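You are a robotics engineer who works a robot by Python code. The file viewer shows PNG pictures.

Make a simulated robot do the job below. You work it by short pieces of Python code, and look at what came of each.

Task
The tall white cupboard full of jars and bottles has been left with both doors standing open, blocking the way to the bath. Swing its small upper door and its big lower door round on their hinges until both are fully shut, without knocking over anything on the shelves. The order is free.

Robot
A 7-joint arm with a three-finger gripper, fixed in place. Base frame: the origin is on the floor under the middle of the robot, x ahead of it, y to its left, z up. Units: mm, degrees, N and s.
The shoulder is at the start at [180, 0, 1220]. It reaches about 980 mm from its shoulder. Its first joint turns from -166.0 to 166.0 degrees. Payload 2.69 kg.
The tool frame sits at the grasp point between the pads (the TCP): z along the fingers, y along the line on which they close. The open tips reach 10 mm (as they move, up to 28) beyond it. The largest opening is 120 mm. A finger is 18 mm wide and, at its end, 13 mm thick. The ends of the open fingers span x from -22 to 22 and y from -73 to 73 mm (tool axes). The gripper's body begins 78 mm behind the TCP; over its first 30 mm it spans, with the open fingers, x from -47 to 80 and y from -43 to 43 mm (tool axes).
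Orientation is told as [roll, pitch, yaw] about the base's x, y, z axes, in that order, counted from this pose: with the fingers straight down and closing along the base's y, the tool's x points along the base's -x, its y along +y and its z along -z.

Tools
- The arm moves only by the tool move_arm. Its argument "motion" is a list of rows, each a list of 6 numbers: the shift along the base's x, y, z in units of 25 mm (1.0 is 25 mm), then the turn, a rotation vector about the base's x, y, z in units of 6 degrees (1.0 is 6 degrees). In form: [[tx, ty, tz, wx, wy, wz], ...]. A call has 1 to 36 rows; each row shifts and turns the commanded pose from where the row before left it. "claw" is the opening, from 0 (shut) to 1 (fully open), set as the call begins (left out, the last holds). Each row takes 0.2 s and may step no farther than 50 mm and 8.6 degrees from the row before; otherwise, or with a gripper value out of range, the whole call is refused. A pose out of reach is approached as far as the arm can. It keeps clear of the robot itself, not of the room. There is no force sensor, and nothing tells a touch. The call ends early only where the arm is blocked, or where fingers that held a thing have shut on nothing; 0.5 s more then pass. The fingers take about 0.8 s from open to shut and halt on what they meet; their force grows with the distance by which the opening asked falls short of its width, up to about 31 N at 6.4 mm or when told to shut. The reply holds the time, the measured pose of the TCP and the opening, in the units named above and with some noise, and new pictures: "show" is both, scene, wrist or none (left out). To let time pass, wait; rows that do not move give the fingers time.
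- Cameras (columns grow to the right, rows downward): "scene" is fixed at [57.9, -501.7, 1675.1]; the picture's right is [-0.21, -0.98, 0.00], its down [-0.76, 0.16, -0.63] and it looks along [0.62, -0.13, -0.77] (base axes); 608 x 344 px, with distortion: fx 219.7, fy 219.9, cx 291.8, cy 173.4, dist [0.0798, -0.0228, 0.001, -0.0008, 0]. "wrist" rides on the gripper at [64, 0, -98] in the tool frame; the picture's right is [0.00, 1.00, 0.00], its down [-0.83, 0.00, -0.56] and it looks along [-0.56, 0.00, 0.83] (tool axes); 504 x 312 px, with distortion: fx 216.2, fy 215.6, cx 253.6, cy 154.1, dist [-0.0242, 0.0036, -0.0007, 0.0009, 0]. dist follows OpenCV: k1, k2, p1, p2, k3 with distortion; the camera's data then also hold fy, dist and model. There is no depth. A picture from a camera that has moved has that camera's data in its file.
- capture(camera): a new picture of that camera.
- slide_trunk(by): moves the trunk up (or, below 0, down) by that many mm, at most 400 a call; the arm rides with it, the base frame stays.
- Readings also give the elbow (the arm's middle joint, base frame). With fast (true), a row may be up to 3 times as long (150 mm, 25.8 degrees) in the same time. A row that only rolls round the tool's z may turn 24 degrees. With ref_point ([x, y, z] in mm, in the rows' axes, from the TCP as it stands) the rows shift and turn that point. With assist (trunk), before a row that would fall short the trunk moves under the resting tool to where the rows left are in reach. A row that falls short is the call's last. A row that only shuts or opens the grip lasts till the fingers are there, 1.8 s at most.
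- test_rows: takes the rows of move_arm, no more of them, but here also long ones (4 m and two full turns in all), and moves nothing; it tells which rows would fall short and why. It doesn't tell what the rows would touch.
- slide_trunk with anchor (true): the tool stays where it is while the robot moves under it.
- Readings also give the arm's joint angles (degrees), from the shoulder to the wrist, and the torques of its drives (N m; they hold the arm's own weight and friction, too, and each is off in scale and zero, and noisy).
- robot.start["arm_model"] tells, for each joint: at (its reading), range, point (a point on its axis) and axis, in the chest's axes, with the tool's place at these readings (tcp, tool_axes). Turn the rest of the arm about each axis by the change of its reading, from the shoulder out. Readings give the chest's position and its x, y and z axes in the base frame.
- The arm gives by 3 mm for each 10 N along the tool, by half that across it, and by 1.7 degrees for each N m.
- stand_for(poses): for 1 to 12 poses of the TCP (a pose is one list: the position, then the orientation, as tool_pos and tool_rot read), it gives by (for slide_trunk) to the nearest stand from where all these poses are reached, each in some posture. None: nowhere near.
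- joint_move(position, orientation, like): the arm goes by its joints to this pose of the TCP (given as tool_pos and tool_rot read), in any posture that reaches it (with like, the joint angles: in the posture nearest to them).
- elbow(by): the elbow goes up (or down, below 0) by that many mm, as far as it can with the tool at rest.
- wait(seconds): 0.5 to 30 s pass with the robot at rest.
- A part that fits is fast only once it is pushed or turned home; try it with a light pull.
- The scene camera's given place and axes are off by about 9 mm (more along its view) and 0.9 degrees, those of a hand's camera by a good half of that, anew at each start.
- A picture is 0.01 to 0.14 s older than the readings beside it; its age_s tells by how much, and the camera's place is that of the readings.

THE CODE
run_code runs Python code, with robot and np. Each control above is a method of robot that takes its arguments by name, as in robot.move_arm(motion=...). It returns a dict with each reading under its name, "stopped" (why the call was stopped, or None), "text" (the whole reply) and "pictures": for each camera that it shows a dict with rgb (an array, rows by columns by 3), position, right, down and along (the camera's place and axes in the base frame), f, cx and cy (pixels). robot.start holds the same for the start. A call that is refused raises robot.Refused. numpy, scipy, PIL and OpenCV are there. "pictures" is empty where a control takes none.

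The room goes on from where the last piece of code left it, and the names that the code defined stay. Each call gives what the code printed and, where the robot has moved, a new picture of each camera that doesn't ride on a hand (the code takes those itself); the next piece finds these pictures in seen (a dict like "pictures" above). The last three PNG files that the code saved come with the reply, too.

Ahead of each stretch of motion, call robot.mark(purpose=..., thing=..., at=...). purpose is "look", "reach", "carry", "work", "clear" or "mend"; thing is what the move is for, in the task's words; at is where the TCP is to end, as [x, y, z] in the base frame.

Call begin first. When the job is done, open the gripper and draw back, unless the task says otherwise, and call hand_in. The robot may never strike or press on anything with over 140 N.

Request:
begin()

```text
The code runs in /workdir/runs/start0.
time: 0.0
tool_pos: [298.1, -400.5, 1479.6]
tool_rot: [-0.1, 0.0, 0.1]
gripper_width: 119.8
joint angles: [61.5, 7.1, -14.1, 70.9, 1.8, 102.2, -75.1]
joint torques: [0.24, -15.29, 0.45, -9.12, 0.07, 0.12, -0.09]
elbow: [209.6, -80.4, 1605.3]
trunk travel left (down, up): [-516.0, 70.0]
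chest position: [180.7, -1.4, 1217.6]
chest axes: [[1.0, 0.0, -0.0002], [0.0, 1.0, 0.0004], [0.0002, -0.0004, 1.0]]
at 0 s; pictures: scene
```

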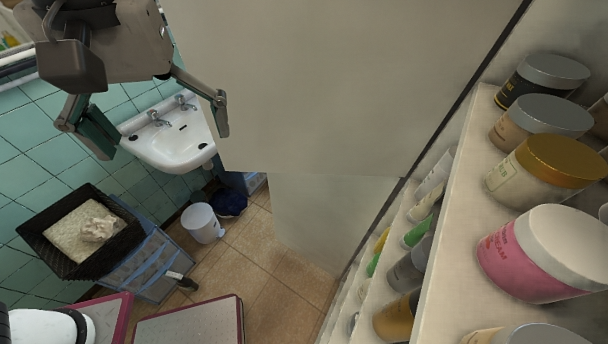

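```python
from PIL import Image
import cv2
print({k:v for k,v in robot.start.items() if k not in('pictures',)})
s=robot.capture(camera='scene'); w=robot.capture(camera='wrist')
S0=s['pictures']['scene']; W0=w['pictures']['wrist']
print({k:v for k,v in S0.items() if k!='rgb'});print({k:v for k,v in W0.items() if k!='rgb'})
def save(p,name,k=3):
    im=Image.fromarray(p['rgb']); im.resize((im.width*k,im.height*k),Image.LANCZOS).save(name)
save(S0,'s0.png');save(W0,'w0.png')
```

```text
{'stopped': None, 'text': 'time: 0.0\ntool_pos: [298.1, -400.5, 1479.6]\ntool_rot: [-0.1, 0.0, 0.1]\ngripper_width: 119.8\njoint angles: [61.5, 7.1, -14.1, 70.9, 1.8, 102.2, -75.1]\njoint torques: [0.24, -15.29, 0.45, -9.12, 0.07, 0.12, -0.09]\nelbow: [209.6, -80.4, 1605.3]\ntrunk travel left (down, up): [-516.0, 70.0]\nchest position: [180.7, -1.4, 1217.6]\nchest axes: [[1.0, 0.0, -0.0002], [0.0, 1.0, 0.0004], [0.0002, -0.0004, 1.0]]', 'time': 0.0, 'tool_pos': [298.1, -400.5, 1479.6], 'tool_rot': [-0.1, 0.0, 0.1], 'gripper_width': 119.8, 'joint angles': [61.5, 7.1, -14.1, 70.9, 1.8, 102.2, -75.1], 'joint torques': [0.24, -15.29, 0.45, -9.12, 0.07, 0.12, -0.09], 'elbow': [209.6, -80.4, 1605.3], 'trunk travel left (down, up)': [-516.0, 70.0], 'chest position': [180.7, -1.4, 1217.6], 'chest axes': [[1.0, 0.0, -0.0002], [0.0, 1.0, 0.0004], [0.0002, -0.0004, 1.0]], 'arm_model': {'at': [61.47, 7.11, -14.14, 70.88, 1.77, 102.22, -75.13], 'range': [[-164.0, 164.0], [-84.0, 118.0], [-147.0, 147.0], [2.0, 147.0], [-164.0, 164.0], [-115.0, 115.0], [-172.0, 172.0]], 'point': [[-0.2, 0.4, -156.5], [-0.2, 0.5, 1.3], [6.7, -12.2, 118.0], [32.3, -79.0, 385.9], [59.3, -175.9, 447.1], [118.6, -399.3, 497.3], [118.6, -399.4, 427.3]], 'axis': [[0.0002, -0.0004, -1.0], [0.8786, 0.4775, 0.0], [0.0589, -0.1083,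 0.9924], [0.9677, 0.2502, -0.0301], [0.2508, -0.9445, 0.2121], [0.9665, 0.2566, 0.0], [0.0002, -0.0005, -1.0]], 'slides': [False, False, False, False, False, False, False], 'tcp': [118.6, -399.4, 261.9], 'tool_axes': [[-1.0, 0.0001, -0.0002], [0.0001, 1.0, -0.0005], [0.0002, -0.0005, -1.0]]}}
{'position': array([  57.9, -501.7, 1675.1]), 'right': array([-0.211 , -0.9775,  0.    ]), 'down': array([-0.7555,  0.1631, -0.6345]), 'along': array([ 0.6202, -0.1339, -0.7729]), 'f': 219.7, 'cx': 291.8, 'cy': 173.4, 'fy': 219.9, 'dist': array([ 0.0798, -0.0228,  0.001 , -0.0008,  0.    ]), 'model': 'radial', 'age_s': 0.074}
{'position': array([ 233.4, -401.3, 1576.4]), 'right': array([-0.0046,  1.    ,  0.001 ]), 'down': array([0.8313, 0.0033, 0.5558]), 'along': array([ 0.5558,  0.0033, -0.8313]), 'f': 216.2, 'cx': 253.6, 'cy': 154.1, 'fy': 215.6, 'dist': array([-0.0242,  0.0036, -0.0007,  0.0009,  0.    ]), 'model': 'radial', 'age_s': 0.047}
at 0 s; pictures: s0.png, w0.png
```

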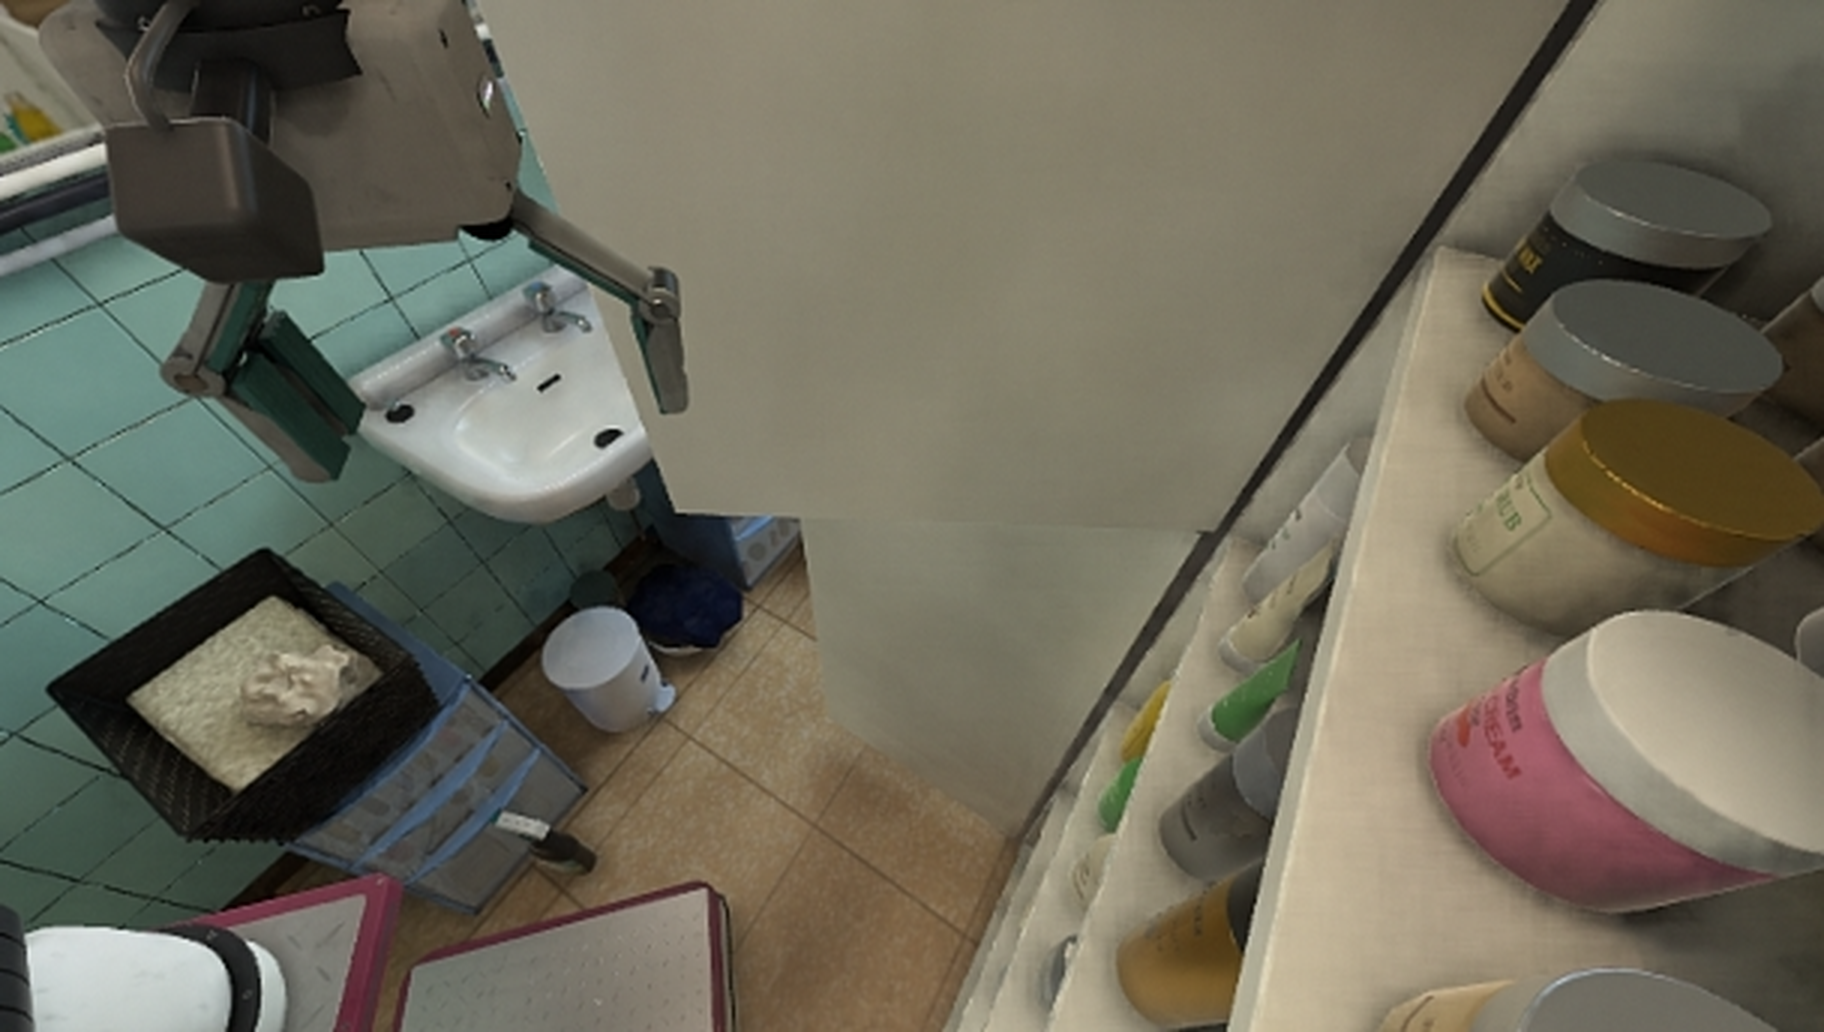

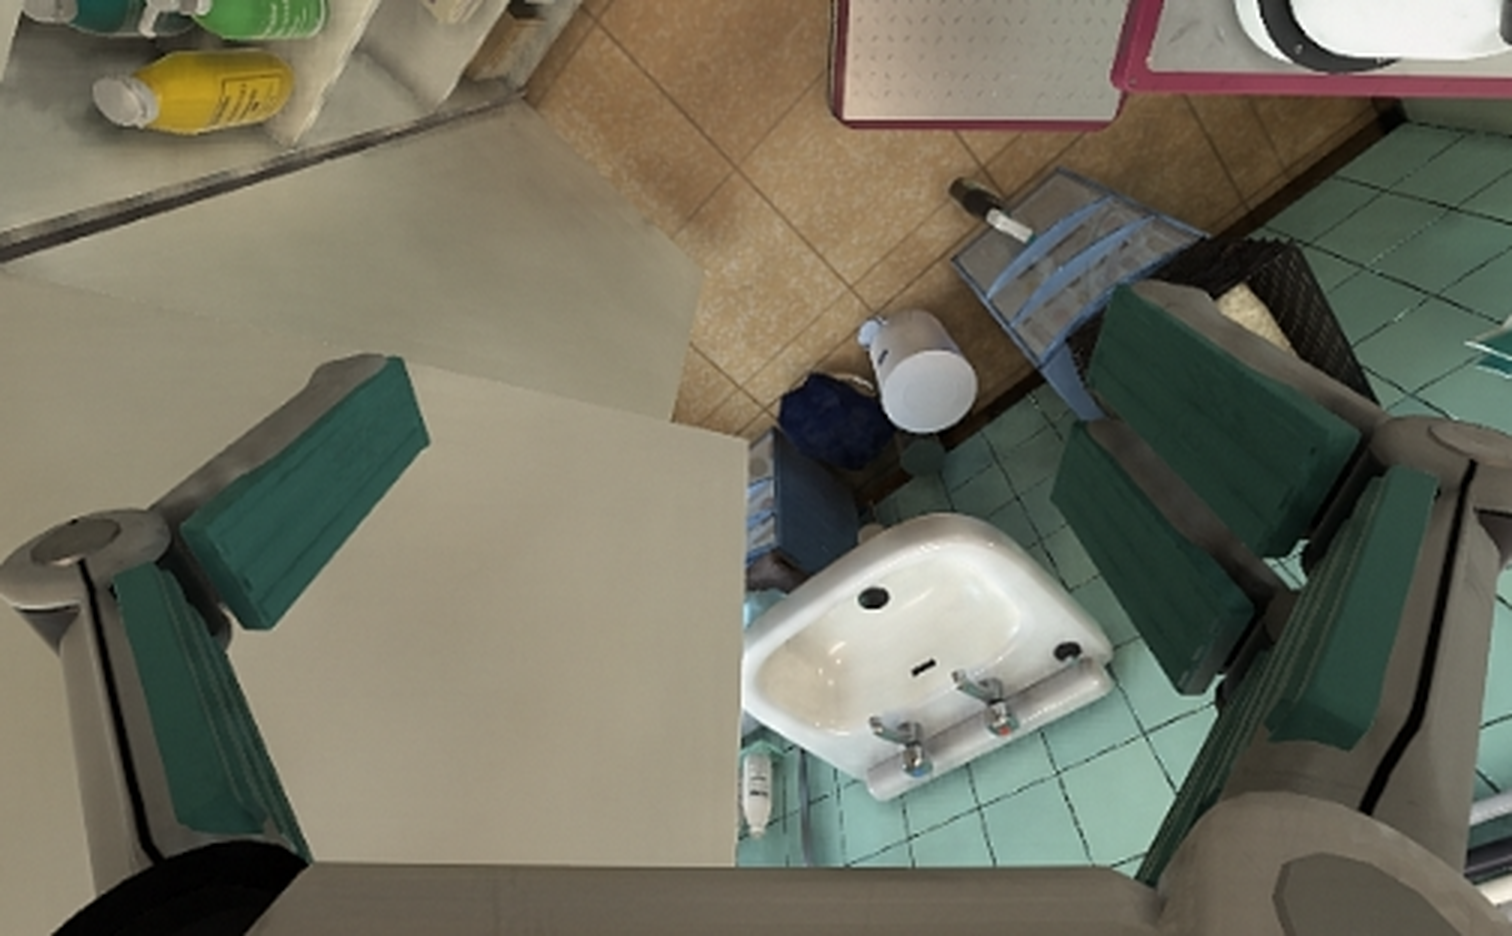

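```python
np.set_printoptions(precision=1,suppress=True)
def K(p): return np.array([[p['f'],0,p['cx']],[0,p.get('fy',p['f']),p['cy']],[0,0,1.]])
def ray(p,u,v,k=3):
    uv=np.array([[[(u+.5)/k-.5,(v+.5)/k-.5]]],float)
    x,y=cv2.undistortPointsIter(uv,K(p),np.array(p['dist'],float),None,None,(3,100,1e-9))[0,0]
    d=x*np.array(p['right'])+y*np.array(p['down'])+np.array(p['along'])
    return np.array(p['position'],float),d/np.linalg.norm(d)
def tri(*rs):
    A=np.zeros((3,3));b=np.zeros(3)
    for o,d in rs:
        M=np.eye(3)-np.outer(d,d);A+=M;b+=M@o
    X=np.linalg.solve(A,b)
    return X,[round(float(np.linalg.norm(np.cross(X-o,d))),1) for o,d in rs]
def atz(r,z):
    o,d=r;return o+d*(z-o[2])/d[2]
def proj(p,X,k=3):
    X=np.atleast_2d(np.array(X,float))-p['position']
    c=np.stack([X@p['right'],X@p['down'],X@p['along']],1)
    uv=cv2.projectPoints(c,np.zeros(3),np.zeros(3),K(p),np.array(p['dist'],float))[0][:,0]
    return (uv+.5)*k-.5
print('upper free bottom',tri(ray(S0,677,513),ray(W0,748,438)))
print('lower free bottom',tri(ray(S0,832,720),ray(W0,703,268)))
print('lower hinge bottom',tri(ray(S0,1012,838),ray(W0,524,98)))
print('drain',tri(ray(S0,608,438),ray(W0,873,598)))
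print('overflow',tri(ray(S0,548,383),ray(W0,923,667)))
print('plug',tri(ray(S0,399,413),ray(W0,1067,651)))
print('tile cross',tri(ray(S0,820,826),ray(W0,737,168)))
print('bin top',tri(ray(S0,592,648),ray(W0,929,390)))
for z in (0,50,100):
  print(z,atz(ray(S0,832,720),z),atz(ray(W0,703,268),z),atz(ray(S0,1012,838),z),atz(ray(W0,524,98),z))
def crop(p,box,name,k=8,enh=True):
    a=p['rgb'][box[1]:box[3],box[0]:box[2]].astype(float)
    if enh:
        lo,hi=np.percentile(a,1),np.percentile(a,99.5);a=np.clip((a-lo)/(hi-lo)*255,0,255)
    im=Image.fromarray(a.astype(np.uint8));im.resize((im.width*k,im.height*k),Image.BICUBIC).save(name)
crop(S0,(200,140,440,344),'c1.png',6)
crop(W0,(0,0,270,170),'c2.png',6)
```

```text
upper free bottom (array([ 435.2, -411.7, 1253.7]), [4.8, 4.8])
lower free bottom (array([ 612.6, -519.5,  353. ]), [11.2, 11.2])
lower hinge bottom (array([ 329.2, -810.1,  336.2]), [10.9, 10.9])
drain (array([ 829.5, -264.5,  998.4]), [7.8, 7.8])
overflow (array([ 837.8, -220.3, 1098.5]), [7.4, 7.4])
plug (array([ 654.6, -149.3, 1223.2]), [0.5, 0.5])
tile cross (array([ 459. , -459.3,  210.7]), [13.0, 13.0])
bin top (array([ 737.7, -121.9,  601.4]), [5.7, 5.7])
0 [ 768.8 -536.3    0. ] [ 714.  -541.1    0. ] [ 405.1 -899.6   -0. ] [ 347.8 -908.3    0. ]
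50 [ 747.6 -535.3   50. ] [ 698.8 -536.7   50. ] [ 394.7 -887.7   50. ] [ 344.2 -892.2   50. ]
100 [ 726.4 -534.3  100. ] [ 683.5 -532.2  100. ] [ 384.4 -875.9  100. ] [ 340.6 -876.2  100. ]
at 0 s; pictures: c1.png, c2.png
```

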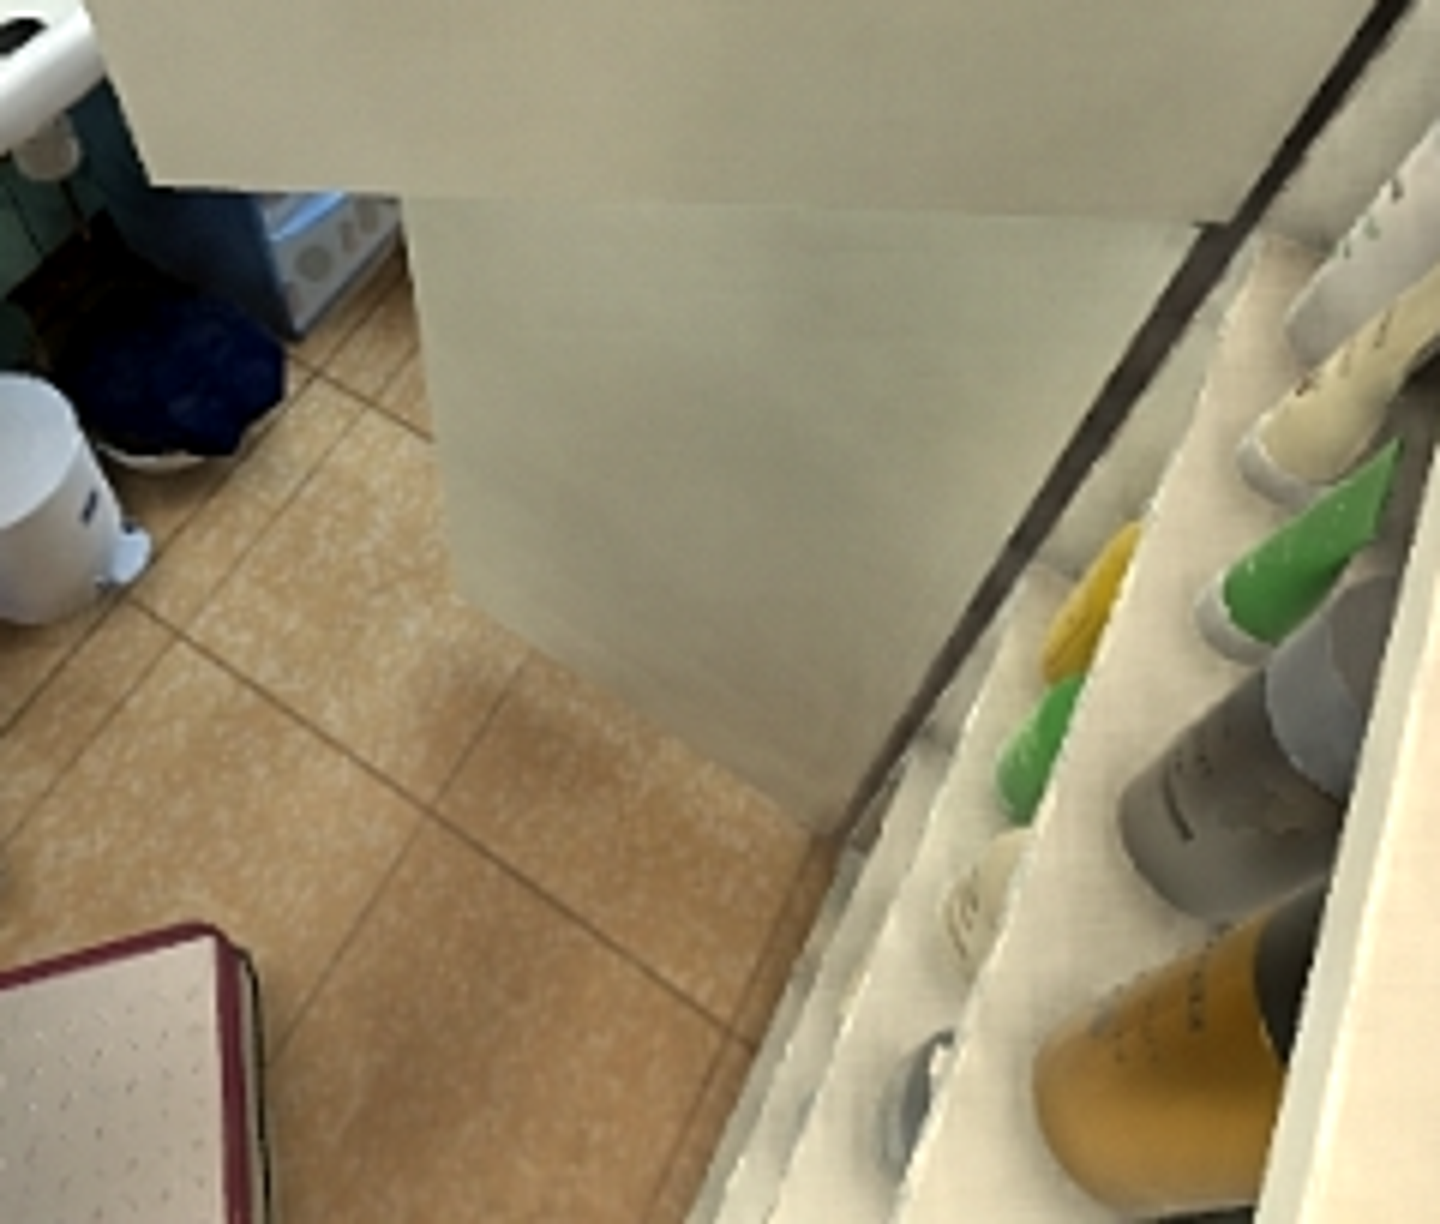

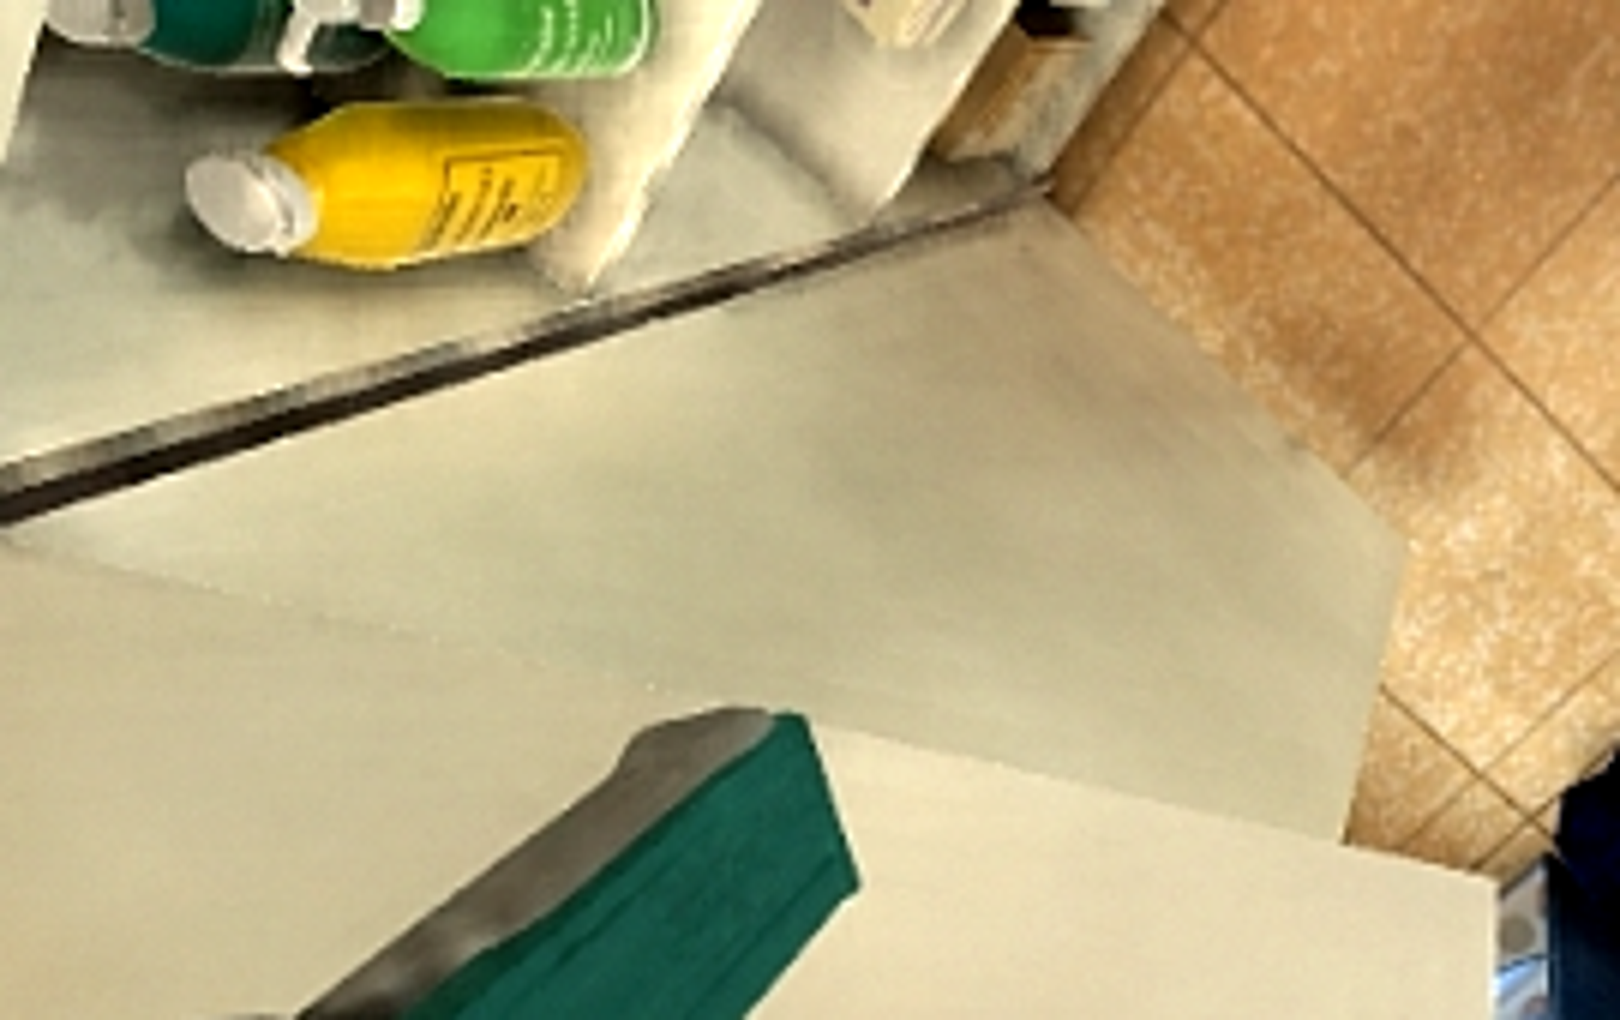

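```python
from PIL import ImageDraw
def gcrop(p,box,name,k=10,step=10,enh=True):
    a=p['rgb'][box[1]:box[3],box[0]:box[2]].astype(float)
    if enh:
        lo,hi=np.percentile(a,1),np.percentile(a,99.5);a=np.clip((a-lo)/(hi-lo)*255,0,255)
    im=Image.fromarray(a.astype(np.uint8));im=im.resize((im.width*k,im.height*k),Image.BICUBIC)
    d=ImageDraw.Draw(im)
    for x in range(-(-box[0]//step)*step,box[2],step):
        X=(x-box[0]+.5)*k;d.line([(X,0),(X,10)],fill=(255,0,0));d.text((X+2,10),str(x),fill=(255,0,0))
    for y in range(-(-box[1]//step)*step,box[3],step):
        Y=(y-box[1]+.5)*k;d.line([(0,Y),(10,Y)],fill=(255,0,0));d.text((12,Y-5),str(y),fill=(255,0,0))
    im.save(name)
gcrop(S0,(140,160,300,320),'c1.png',8)
gcrop(W0,(210,20,410,170),'c2.png',8)
```

```text
at 0 s; pictures: c1.png, c2.png
```

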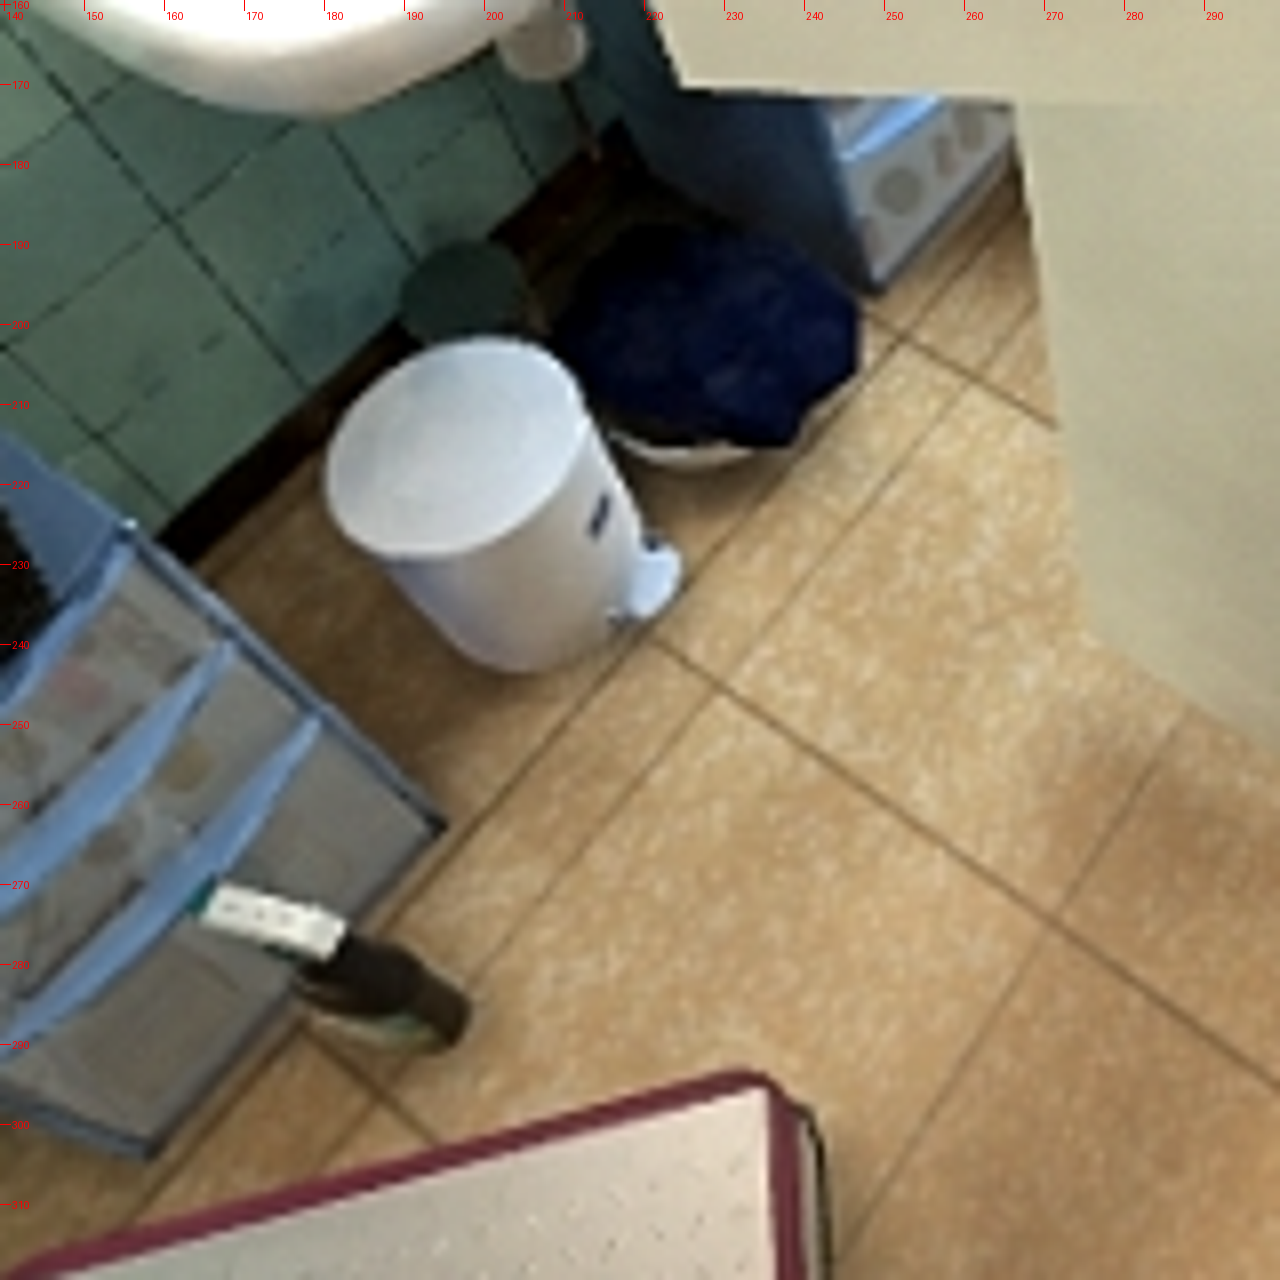

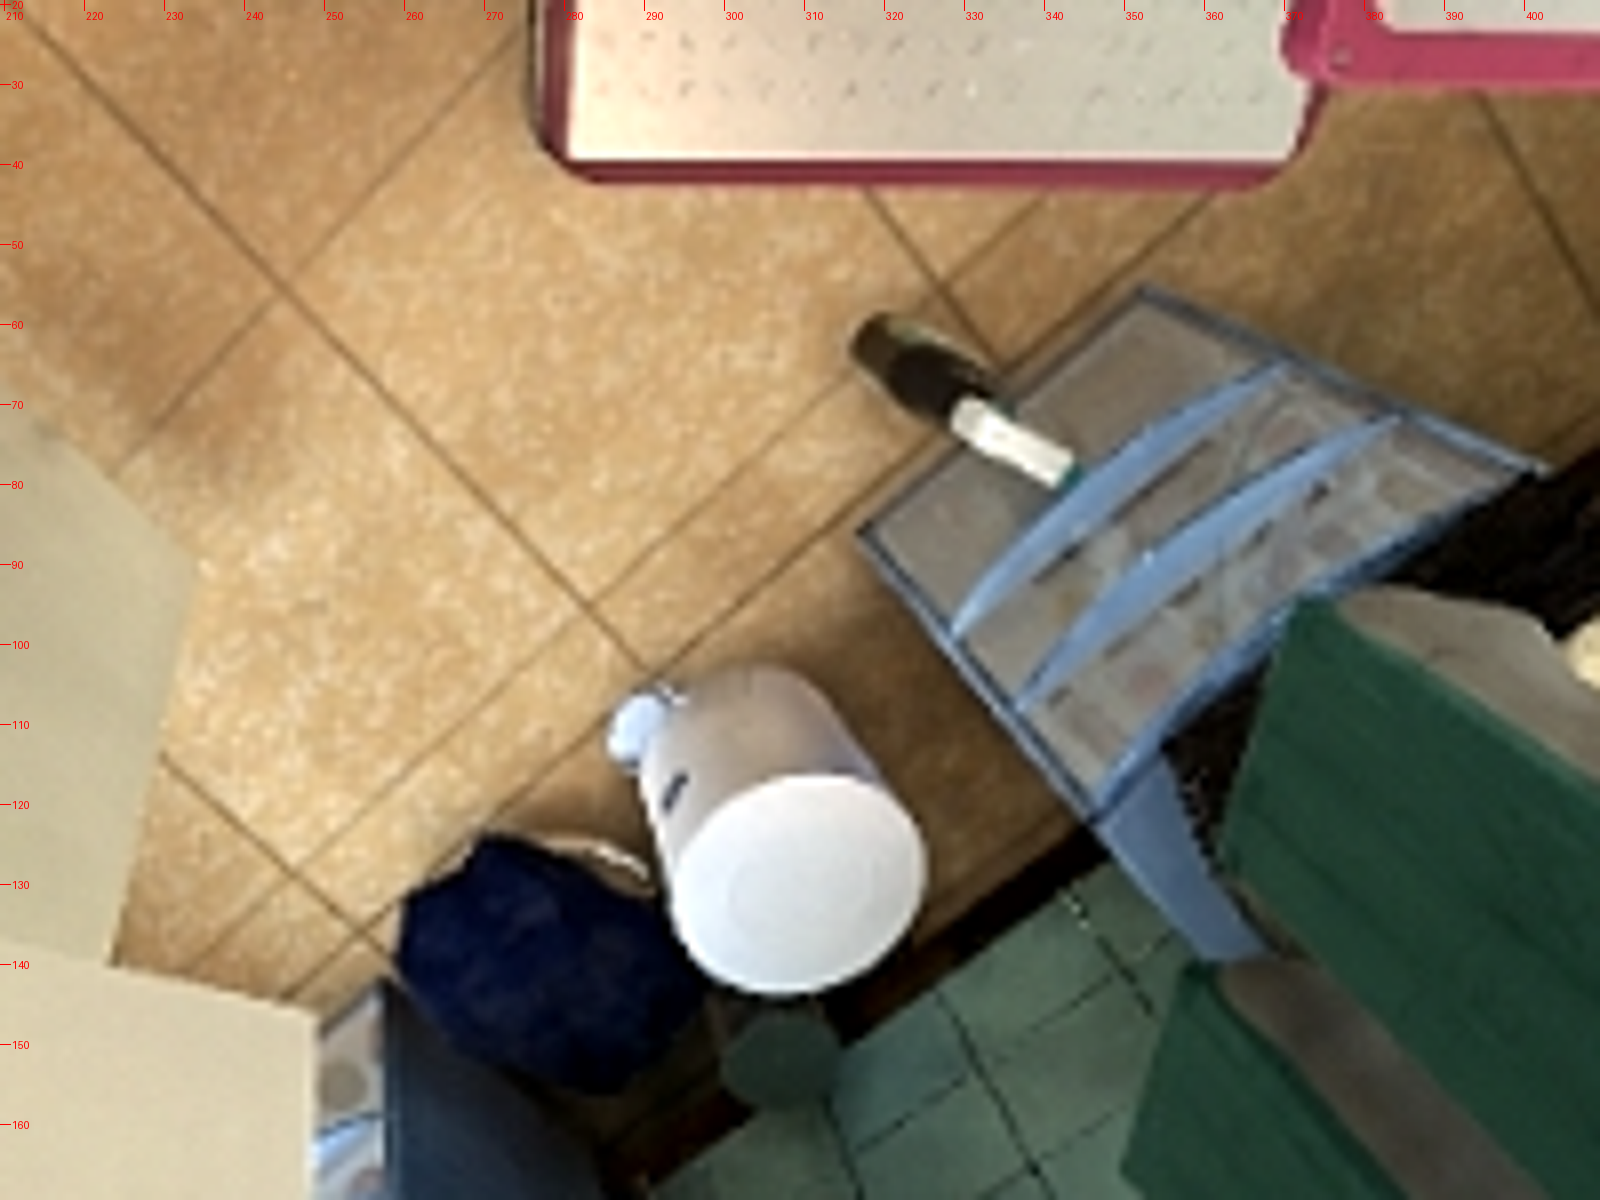

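```python
from scipy.optimize import least_squares
from scipy.spatial.transform import Rotation as Rot
def px(X,Y,k,o=(0,0)): return (o[0]+(X+.5)/k-.5,o[1]+(Y+.5)/k-.5)
s8=lambda X,Y:px(X,Y,8,(140,160)); w8=lambda X,Y:px(X,Y,8,(210,20)); p3=lambda X,Y:px(X,Y,3)
s6=lambda X,Y:px(X,Y,6,(200,140)); w6=lambda X,Y:px(X,Y,6)
views={'S0':(S0,0),'W0':(W0,1)}
pts={ # name: (z or None, [(view,uv)])
'A':(0,[('S0',s8(1057,917)),('W0',w8(281,289))]),
'B':(0,[('S0',s8(721,686)),('W0',w8(590,608))]),
'C':(0,[('S0',s8(650,638)),('W0',w8(652,675))]),
'D':(0,[('S0',s8(971,380)),('W0',w8(300,882))]),
'E':(0,[('S0',s8(903,339)),('W0',w8(354,930))]),
'F':(0,[('S0',s8(381,1094)),('W0',w8(942,285))]),
'G':(0,[('S0',s6(727,1030)),('W0',w6(1195,43))]),
'H':(None,[('S0',s8(445,826)),('W0',w8(857,536))]),
'label':(None,[('S0',s8(601,516)),('W0',w8(675,792))]),
'base':(None,[('S0',s8(765,1085)),('W0',w8(572,157))]),
'drain':(None,[('S0',p3(608,438)),('W0',p3(873,598))]),
'over':(None,[('S0',p3(548,383)),('W0',p3(923,667))]),
'plug':(None,[('S0',p3(399,413)),('W0',p3(1067,651))]),
'UF':(None,[('S0',s8(681,87)),('W0',w8(317,1013))]),
'LF':(None,[('S0',s8(1092,635)),('W0',w8(200,560))]),
'LH':(None,[('S0',s6(815,832)),('W0',w6(1040,197))]),
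}
# points on verticals through named points
vert=[('UF','S0',p3(480,10)),('UF','S0',p3(620,365)),('UF','W0',p3(736,860)),
      ('LF','S0',s8(1015,105)),('LF','W0',w8(110,962)),
      ('LH','S0',s6(1198,230)),('LH','W0',w6(5,524))]
def adj(p,c):
    R=np.stack([p['right'],p['down'],p['along']],1).astype(float)
    R2=R@Rot.from_rotvec(np.radians(c[:3])).as_matrix()
    q=dict(p);q['right'],q['down'],q['along']=R2.T;q['position']=p['position']+R@c[3:6];return q
def bundle(floor=True):
    names=list(pts)
    X0=[]
    for n in names:
        z,obs=pts[n]; rs=[ray(views[v][0],*uv,k=1) for v,uv in obs]
        X0.append(tri(*rs)[0])
    def res(x):
        C=x[:12].reshape(2,6);X=dict(zip(names,x[12:].reshape(-1,3)))
        V={v:adj(p,C[i]) for v,(p,i) in views.items()}
        r=list(C[0,:3]/.55)+list(C[0,3:]/np.array([5,5,8]))+list(C[1,:3]/.33)+list(C[1,3:]/np.array([3,3,4.5]))
        for n in names:
            z,obs=pts[n]
            if z is not None and floor: r.append((X[n][2]-z)/2)
            for v,uv in obs: r+=list((proj(V[v],X[n],1)[0]-uv)/.4)
        for n,v,uv in vert:
            o,d=ray(V[v],*uv,k=1);nn=np.cross(X[n]-o,[0,0,1]);nn/=np.linalg.norm(nn);r.append(nn@d*217/.5)
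        return np.array(r)
    s=least_squares(res,np.r_[np.zeros(12),np.ravel(X0)],x_scale='jac')
    cov=np.linalg.inv(s.jac.T@s.jac);sd=np.sqrt(np.diag(cov))
    C=s.x[:12].reshape(2,6);X=dict(zip(names,s.x[12:].reshape(-1,3)))
    print('cost',s.cost,len(s.fun)-len(s.x));print(np.round(C,2).tolist())
    for i,n in enumerate(names): print(n,X[n],sd[12+3*i:15+3*i])
    print(s.fun)
    return C,X
C,X=bundle()
```

```text
cost 14.65896104074515 30
[[-0.9, 0.31, -0.09, -2.87, -1.54, -2.77], [-0.42, 0.1, -0.02, -0.97, -0.66, 0.61]]
A [ 500.5 -458.5    0.1] [4.7 4.8 2. ]
B [ 773.9 -176.1   -0. ] [5.2 5.5 2. ]
C [ 837.9 -111.3   -0.1] [5.4 5.7 2. ]
D [1057.9 -448.9   -0.1] [5.7 6.4 2. ]
E [1118.7 -388.2    0.1] [5.9 6.6 2. ]
F [493.9 100.3   0.1] [5.3 5.1 2. ]
G [ 222.3 -732.6   -0.1] [4.8 4.6 2. ]
H [713.8  74.9 -31.9] [18.4 17.2 51.9]
label [ 873.7 -114.2  188.5] [25.  12.5 49.1]
base [ 369.4 -251.5  272.1] [ 5.8  5.4 26. ]
drain [1014.4 -213.1  819.8] [40.8 11.9 38.2]
over [1095.5 -133.4  893.9] [63.2 21.3 49. ]
plug [1017.    68.5  927.5] [95.4 56.9 77.1]
UF [ 446.7 -408.8 1235.5] [ 8.5  2.9 11.8]
LF [ 690.3 -524.8  131.6] [11.4  4.8 30.5]
LH [ 345.3 -850.8  191.9] [ 4.8  7.5 22.4]
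[-1.6  0.6 -0.2 -0.6 -0.3 -0.3 -1.3  0.3 -0.1 -0.3 -0.2  0.1  0.  -0.2
  0.7 -0.3  0.6 -0.  -0.6  0.1 -0.6  0.  -0.  -0.5 -0.3 -0.5 -0.3 -0.1
 -0.8 -1.3 -0.5 -1.3  0.   1.1 -0.1  1.1  0.   0.1  0.1  0.8 -0.1  0.9
 -0.  -0.3 -0.1 -0.3 -0.1  0.5 -0.2  0.6 -0.2 -0.2  0.1 -0.2  0.1 -0.1
  0.1 -0.2  0.1 -0.   0.  -0.   0.   0.2 -0.4  0.2 -0.4  0.6 -0.3  0.7
 -0.1 -0.2  0.4 -0.5  0.3 -1.3  0.6 -0.1  0.5  2.  -0.2  1.2  0.2 -0.4
  0.6  0.2 -0.7 -0.3  1.  -0.7]
at 0 s; pictures: none, as the robot has not moved
```

```python
from scipy.interpolate import CubicSpline, PchipInterpolator
from scipy.spatial.transform import Slerp
R0=np.diag([-1.,1,-1])
def Rof(rpy): return Rot.from_euler('xyz',rpy,degrees=True).as_matrix()@R0
def rpy(R): return Rot.from_matrix(R@R0.T).as_euler('xyz',degrees=True)
def Rhp(h,dn):
    h,dn=np.radians([h,dn]);z=np.array([np.cos(h)*np.cos(dn),np.sin(h)*np.cos(dn),-np.sin(dn)])
    x=np.array([np.cos(h)*np.sin(dn),np.sin(h)*np.sin(dn),np.cos(dn)]);return np.stack([x,np.cross(z,x),z],1)
cmdP=np.array(robot.start['tool_pos']);cmdR=Rof(robot.start['tool_rot'])
def rows_of(poses,P=None,R=None):
    P=cmdP if P is None else P;R=cmdR if R is None else R;out=[]
    for p,r in poses:
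        out.append([float(v) for v in np.r_[(p-P)/25,np.degrees(Rot.from_matrix(r@R.T).as_rotvec())/6]]);P,R=p,r
    return out
def spline(wps,Ra,Rb,n):
    wps=np.array(wps,float);d=np.r_[0,np.cumsum(np.linalg.norm(np.diff(wps,axis=0),axis=1))];d/=d[-1]
    cs=CubicSpline(d,wps,bc_type='natural');sl=Slerp([0,1],Rot.from_matrix([Ra,Rb]))
    t=np.arange(1,n+1)/n;t=.5*t+.5*(3*t*t-2*t**3)
    return [(cs(u),sl(min(u,1)).as_matrix()) for u in t]
Sa=adj(S0,C[0]);Wa=adj(W0,C[1])
for nm,a,b in [('shelf1',(1437,250),(1250,1030)),('shelf2',(1228,545),(1050,1030))]:
    A=atz(ray(Sa,*a),1000);B=atz(ray(Sa,*b),1000);print(nm,np.degrees(np.arctan2(*(B-A)[1::-1])))
for a,b in ['DF','GC']: v=X[b]-X[a];print(a,b,np.degrees(np.arctan2(v[1],v[0])))
print('wall base',atz(ray(Wa,1250,235),0),atz(ray(Wa,960,425),0))
print('sink front',atz(ray(Wa,950,515),900),atz(ray(Wa,760,630),900))
H=np.array([345,-851.])
def door(th,r,off,z,H_=None):
    H_=H if H_ is None else H_
    t=np.radians(th);e=np.array([np.cos(t),np.sin(t)]);n=np.array([np.sin(t),-np.cos(t)]);return np.r_[H_+r*e+off*n,z]
for dn in (10,25):
    R1=Rhp(228,dn)
    p1=spline([cmdP,(355,-335,1478),(450,-310,1474),(535,-350,1470)],cmdR,R1,16)
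    p2=[(door(th,425,42,1470),R1) for th in np.linspace(73,135,10)]
    print(robot.test_rows(motion=rows_of(p1+p2))['text'])
print(np.array(rows_of(p1)))
```

```text
shelf1 135.19024389314887
shelf2 135.2899250806401
D F 135.76466594226534
G C 45.26025668468538
wall base [635.2 774.    0. ] [1169.7  167.5    0. ]
sink front [ 774.7 -146.4  900. ] [1001.3 -399.1  900. ]
every row is in reach
every row is in reach
[[ 0.2  0.3 -0.  -0.2  0.4  0.3]
 [ 0.3  0.4 -0.  -0.2  0.5  0.3]
 [ 0.4  0.5 -0.  -0.3  0.6  0.4]
 [ 0.5  0.5 -0.  -0.3  0.6  0.4]
 [ 0.6  0.5 -0.  -0.3  0.7  0.5]
 [ 0.7  0.5 -0.  -0.3  0.7  0.5]
 [ 0.8  0.4 -0.  -0.3  0.8  0.5]
 [ 0.9  0.3 -0.  -0.4  0.8  0.6]
 [ 0.9  0.1 -0.  -0.4  0.8  0.6]
 [ 0.9 -0.  -0.  -0.3  0.8  0.5]
 [ 0.8 -0.2 -0.  -0.3  0.7  0.5]
 [ 0.7 -0.3 -0.  -0.3  0.7  0.5]
 [ 0.6 -0.3 -0.  -0.3  0.6  0.4]
 [ 0.5 -0.3 -0.  -0.3  0.6  0.4]
 [ 0.5 -0.3 -0.  -0.2  0.5  0.3]
 [ 0.4 -0.2 -0.  -0.2  0.4  0.3]]
at 0 s; pictures: scene
```

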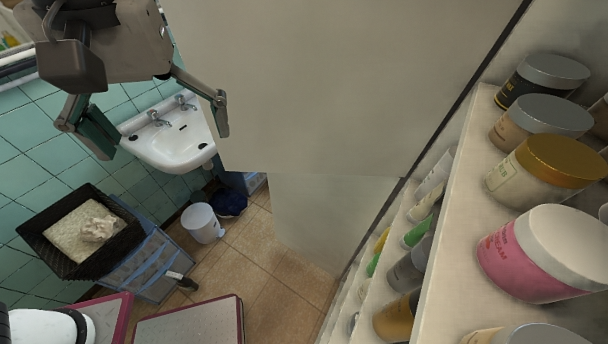

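```python
AM=robot.start['arm_model'];chest=np.array(robot.start['chest position'])
def fk(q):
    R=np.eye(3);t=np.zeros(3);P=[];A=[]
    for i in range(7):
        p=np.array(AM['point'][i]);a=np.array(AM['axis'][i]);a=a/np.linalg.norm(a)
        P.append(R@p+t+chest);A.append(R@a)
        Ri=Rot.from_rotvec(a*np.radians(q[i]-AM['at'][i])).as_matrix()
        t=R@(p-Ri@p)+t;R=R@Ri
    return R@np.array(AM['tcp'])+t+chest,R@np.array(AM['tool_axes']).T,np.array(P),np.array(A)
def jac(q):
    p,R,P,A=fk(q);return np.r_[np.cross(A,p-P).T/1000,A.T]
lim=np.array(AM['range'])
def ik(q,p,R):
    q=np.array(q,float)
    for _ in range(60):
        p0,R0_,_,_=fk(q);e=np.r_[(p-p0)/1000,Rot.from_matrix(R@R0_.T).as_rotvec()]
        if np.linalg.norm(e)<1e-4:break
        J=jac(q);q=np.clip(q+np.degrees(J.T@np.linalg.solve(J@J.T+1e-5*np.eye(6),e))*.6,lim[:,0],lim[:,1])
    return q,np.linalg.norm(e)
def sim(poses,q,every=2):
    for i,(p,R) in enumerate(poses):
        q,e=ik(q,p,R);P=fk(q)[2]
        if i%every==every-1: print(i,p,'q',np.round(q),'el',np.round(P[3]),'wr',np.round(P[5]),round(e,3))
    return q
R1=Rhp(228,25)
p1=spline([cmdP,(355,-335,1478),(450,-310,1474),(535,-350,1470)],cmdR,R1,16)
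p2=[(door(th,425,42,1470),R1) for th in np.linspace(73,135,10)]
sim(p1+p2,robot.start['joint angles'])
```

```text
1 [ 311.7 -381.  1479.3] q [ 57.   4. -11.  75.  -5. 101. -73.] el [ 210.  -61. 1607.] wr [ 332. -371. 1714.] 0.0
3 [ 332.6 -355.  1478.7] q [ 52.   1.  -7.  79. -14. 100. -70.] el [ 206.  -41. 1610.] wr [ 381. -329. 1708.] 0.0
5 [ 363.2 -329.5 1477.7] q [ 46.   1.  -1.  82. -23. 101. -66.] el [ 210.  -33. 1611.] wr [ 442. -281. 1694.] 0.0
7 [ 404.2 -312.6 1476. ] q [ 40.   4.   4.  82. -32. 104. -63.] el [ 230.  -38. 1608.] wr [ 510. -239. 1673.] 0.0
9 [ 447.6 -309.7 1474.1] q [ 35.   9.   8.  80. -42. 107. -63.] el [ 264.  -52. 1601.] wr [ 573. -209. 1646.] 0.0
11 [ 485.1 -320.7 1472.4] q [ 31.  15.   9.  78. -51. 109. -66.] el [ 299.  -65. 1589.] wr [ 623. -195. 1616.] 0.0
13 [ 514.6 -336.9 1471. ] q [ 29.  19.  10.  75. -59. 109. -70.] el [ 328.  -74. 1577.] wr [ 657. -192. 1589.] 0.0
15 [ 535. -350. 1470.] q [ 27.  22.  10.  74. -65. 109. -74.] el [ 346.  -80. 1568.] wr [ 678. -191. 1569.] 0.0
17 [ 461. -440. 1470.] q [ 38.  18.   6.  80. -66.  96. -78.] el [ 308.  -95. 1580.] wr [ 604. -281. 1569.] 0.0
19 [ 359.7 -424.2 1470. ] q [ 43.   5.   4.  98. -65.  87. -77.] el [ 233.  -46. 1607.] wr [ 503. -266. 1569.] 0.0
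21 [ 257.7 -433.  1470. ] q [ 49.  -5.  -2. 109. -67.  76. -81.] el [ 182.   -5. 1613.] wr [ 401. -274. 1569.] 0.0
23 [ 160.6 -465.8 1470. ] q [ 56.  -8. -11. 112. -70.  63. -87.] el [ 164.   11. 1612.] wr [ 303. -307. 1569.] 0.0
25 [  74.2 -520.8 1470. ] q [ 62.  -4. -21. 107. -70.  48. -95.] el [ 174.  -18. 1613.] wr [ 217. -362. 1569.] 0.0
at 0 s; pictures: none, as the robot has not moved
```

```python
log=[]
def go(poses,claw=None,show='wrist'):
    global cmdP,cmdR,last
    kw={} if claw is None else {'claw':claw}
    r=robot.move_arm(motion=rows_of(poses),show=show,**kw)
    print(r['text']);print('stopped',r['stopped'])
    if r['stopped'] is None: cmdP,cmdR=poses[-1]
    else: cmdP,cmdR=np.array(r['tool_pos']),Rof(r['tool_rot'])
    print('err',np.array(r['tool_pos'])-poses[-1][0])
    last=r;log.append(r);return r
robot.mark(purpose='reach',thing='small upper door',at=[535,-350,1470])
r=go(p1,claw=0)
W1=r['pictures']['wrist'];save(W1,'w1.png')
```

```text
time: 4.2
tool_pos: [534.5, -349.4, 1469.5]
tool_rot: [-0.1, 65.3, 47.9]
gripper_width: 0.0
joint angles: [26.0, 22.1, 7.6, 74.2, -64.2, 108.2, -73.9]
joint torques: [0.48, -22.06, 0.97, -9.04, -1.24, 0.35, -0.01]
elbow: [347.3, -77.7, 1569.2]
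joints allow a turn about the tool's z of: [250.0, -100.0]
trunk travel left (down, up): [-516.0, 70.0]
chest position: [181.0, -1.2, 1217.6]
chest axes: [[1.0, 0.0, -0.0004], [0.0, 1.0, 0.0002], [0.0004, -0.0002, 1.0]]
stopped None
err [-0.5  0.6 -0.5]
at 4 s; pictures: scene, w1.png
```

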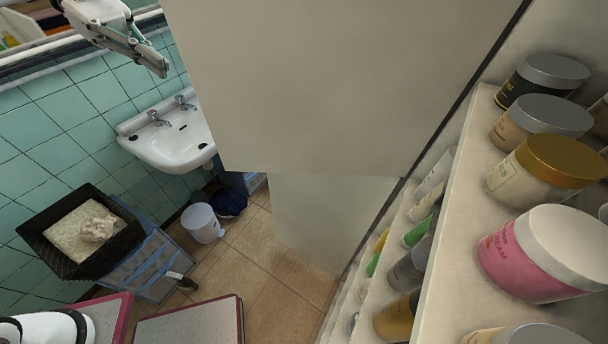

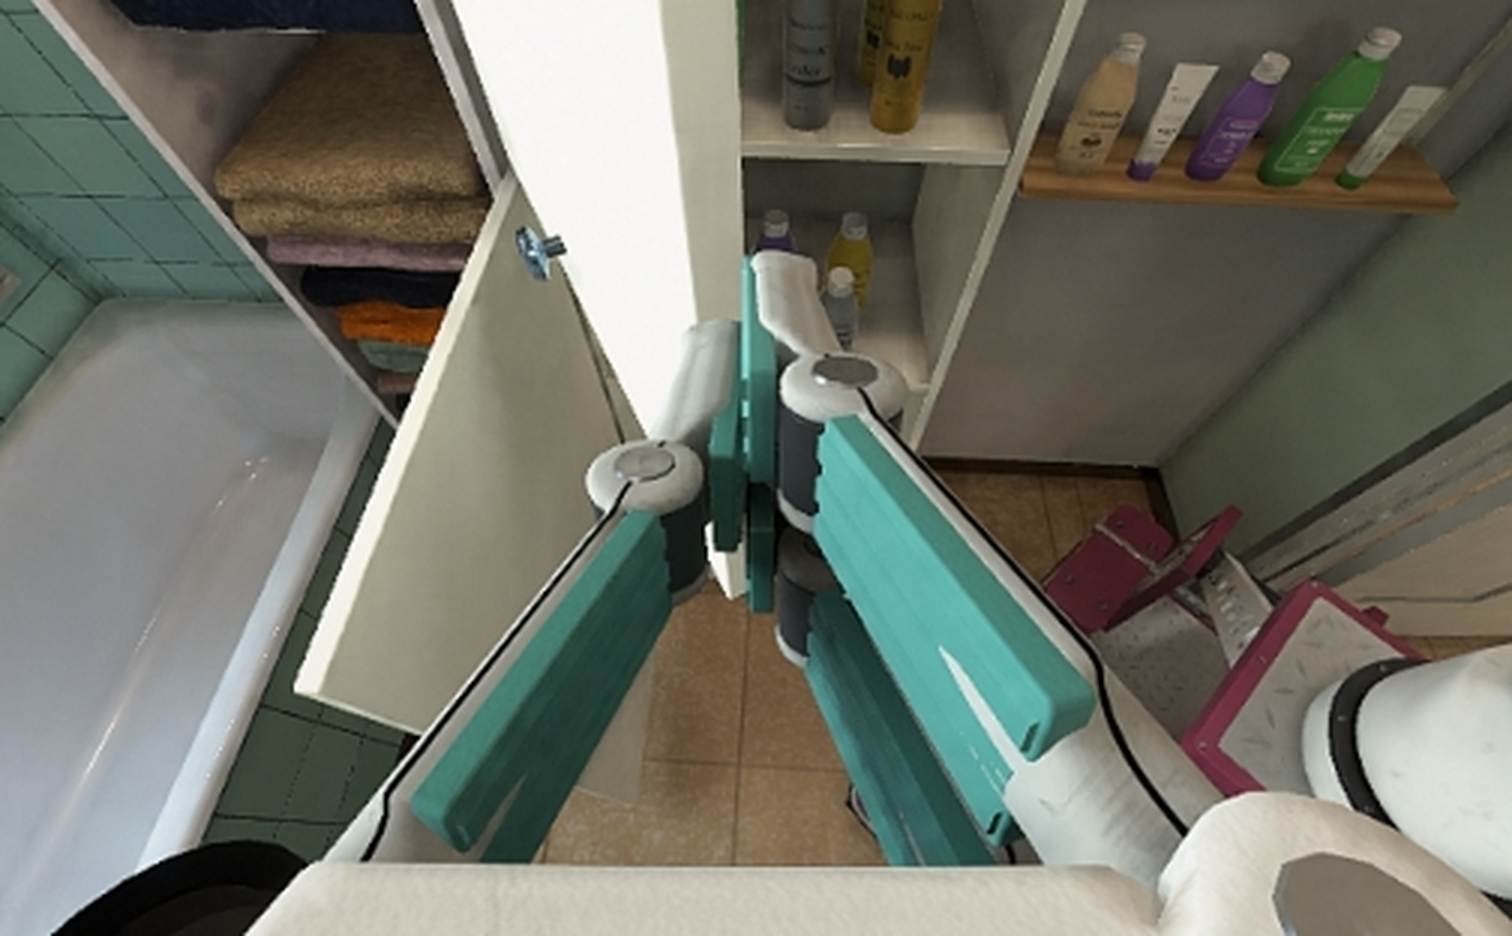

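```python
gcrop(W1,(80,0,270,130),'c1.png',8,enh=False)
gcrop(W1,(80,160,300,300),'c2.png',7,enh=False)
S1=seen['scene']
gcrop(S1,(380,0,520,200),'c3.png',6)
```

```text
at 4 s; pictures: c1.png, c2.png, c3.png
```

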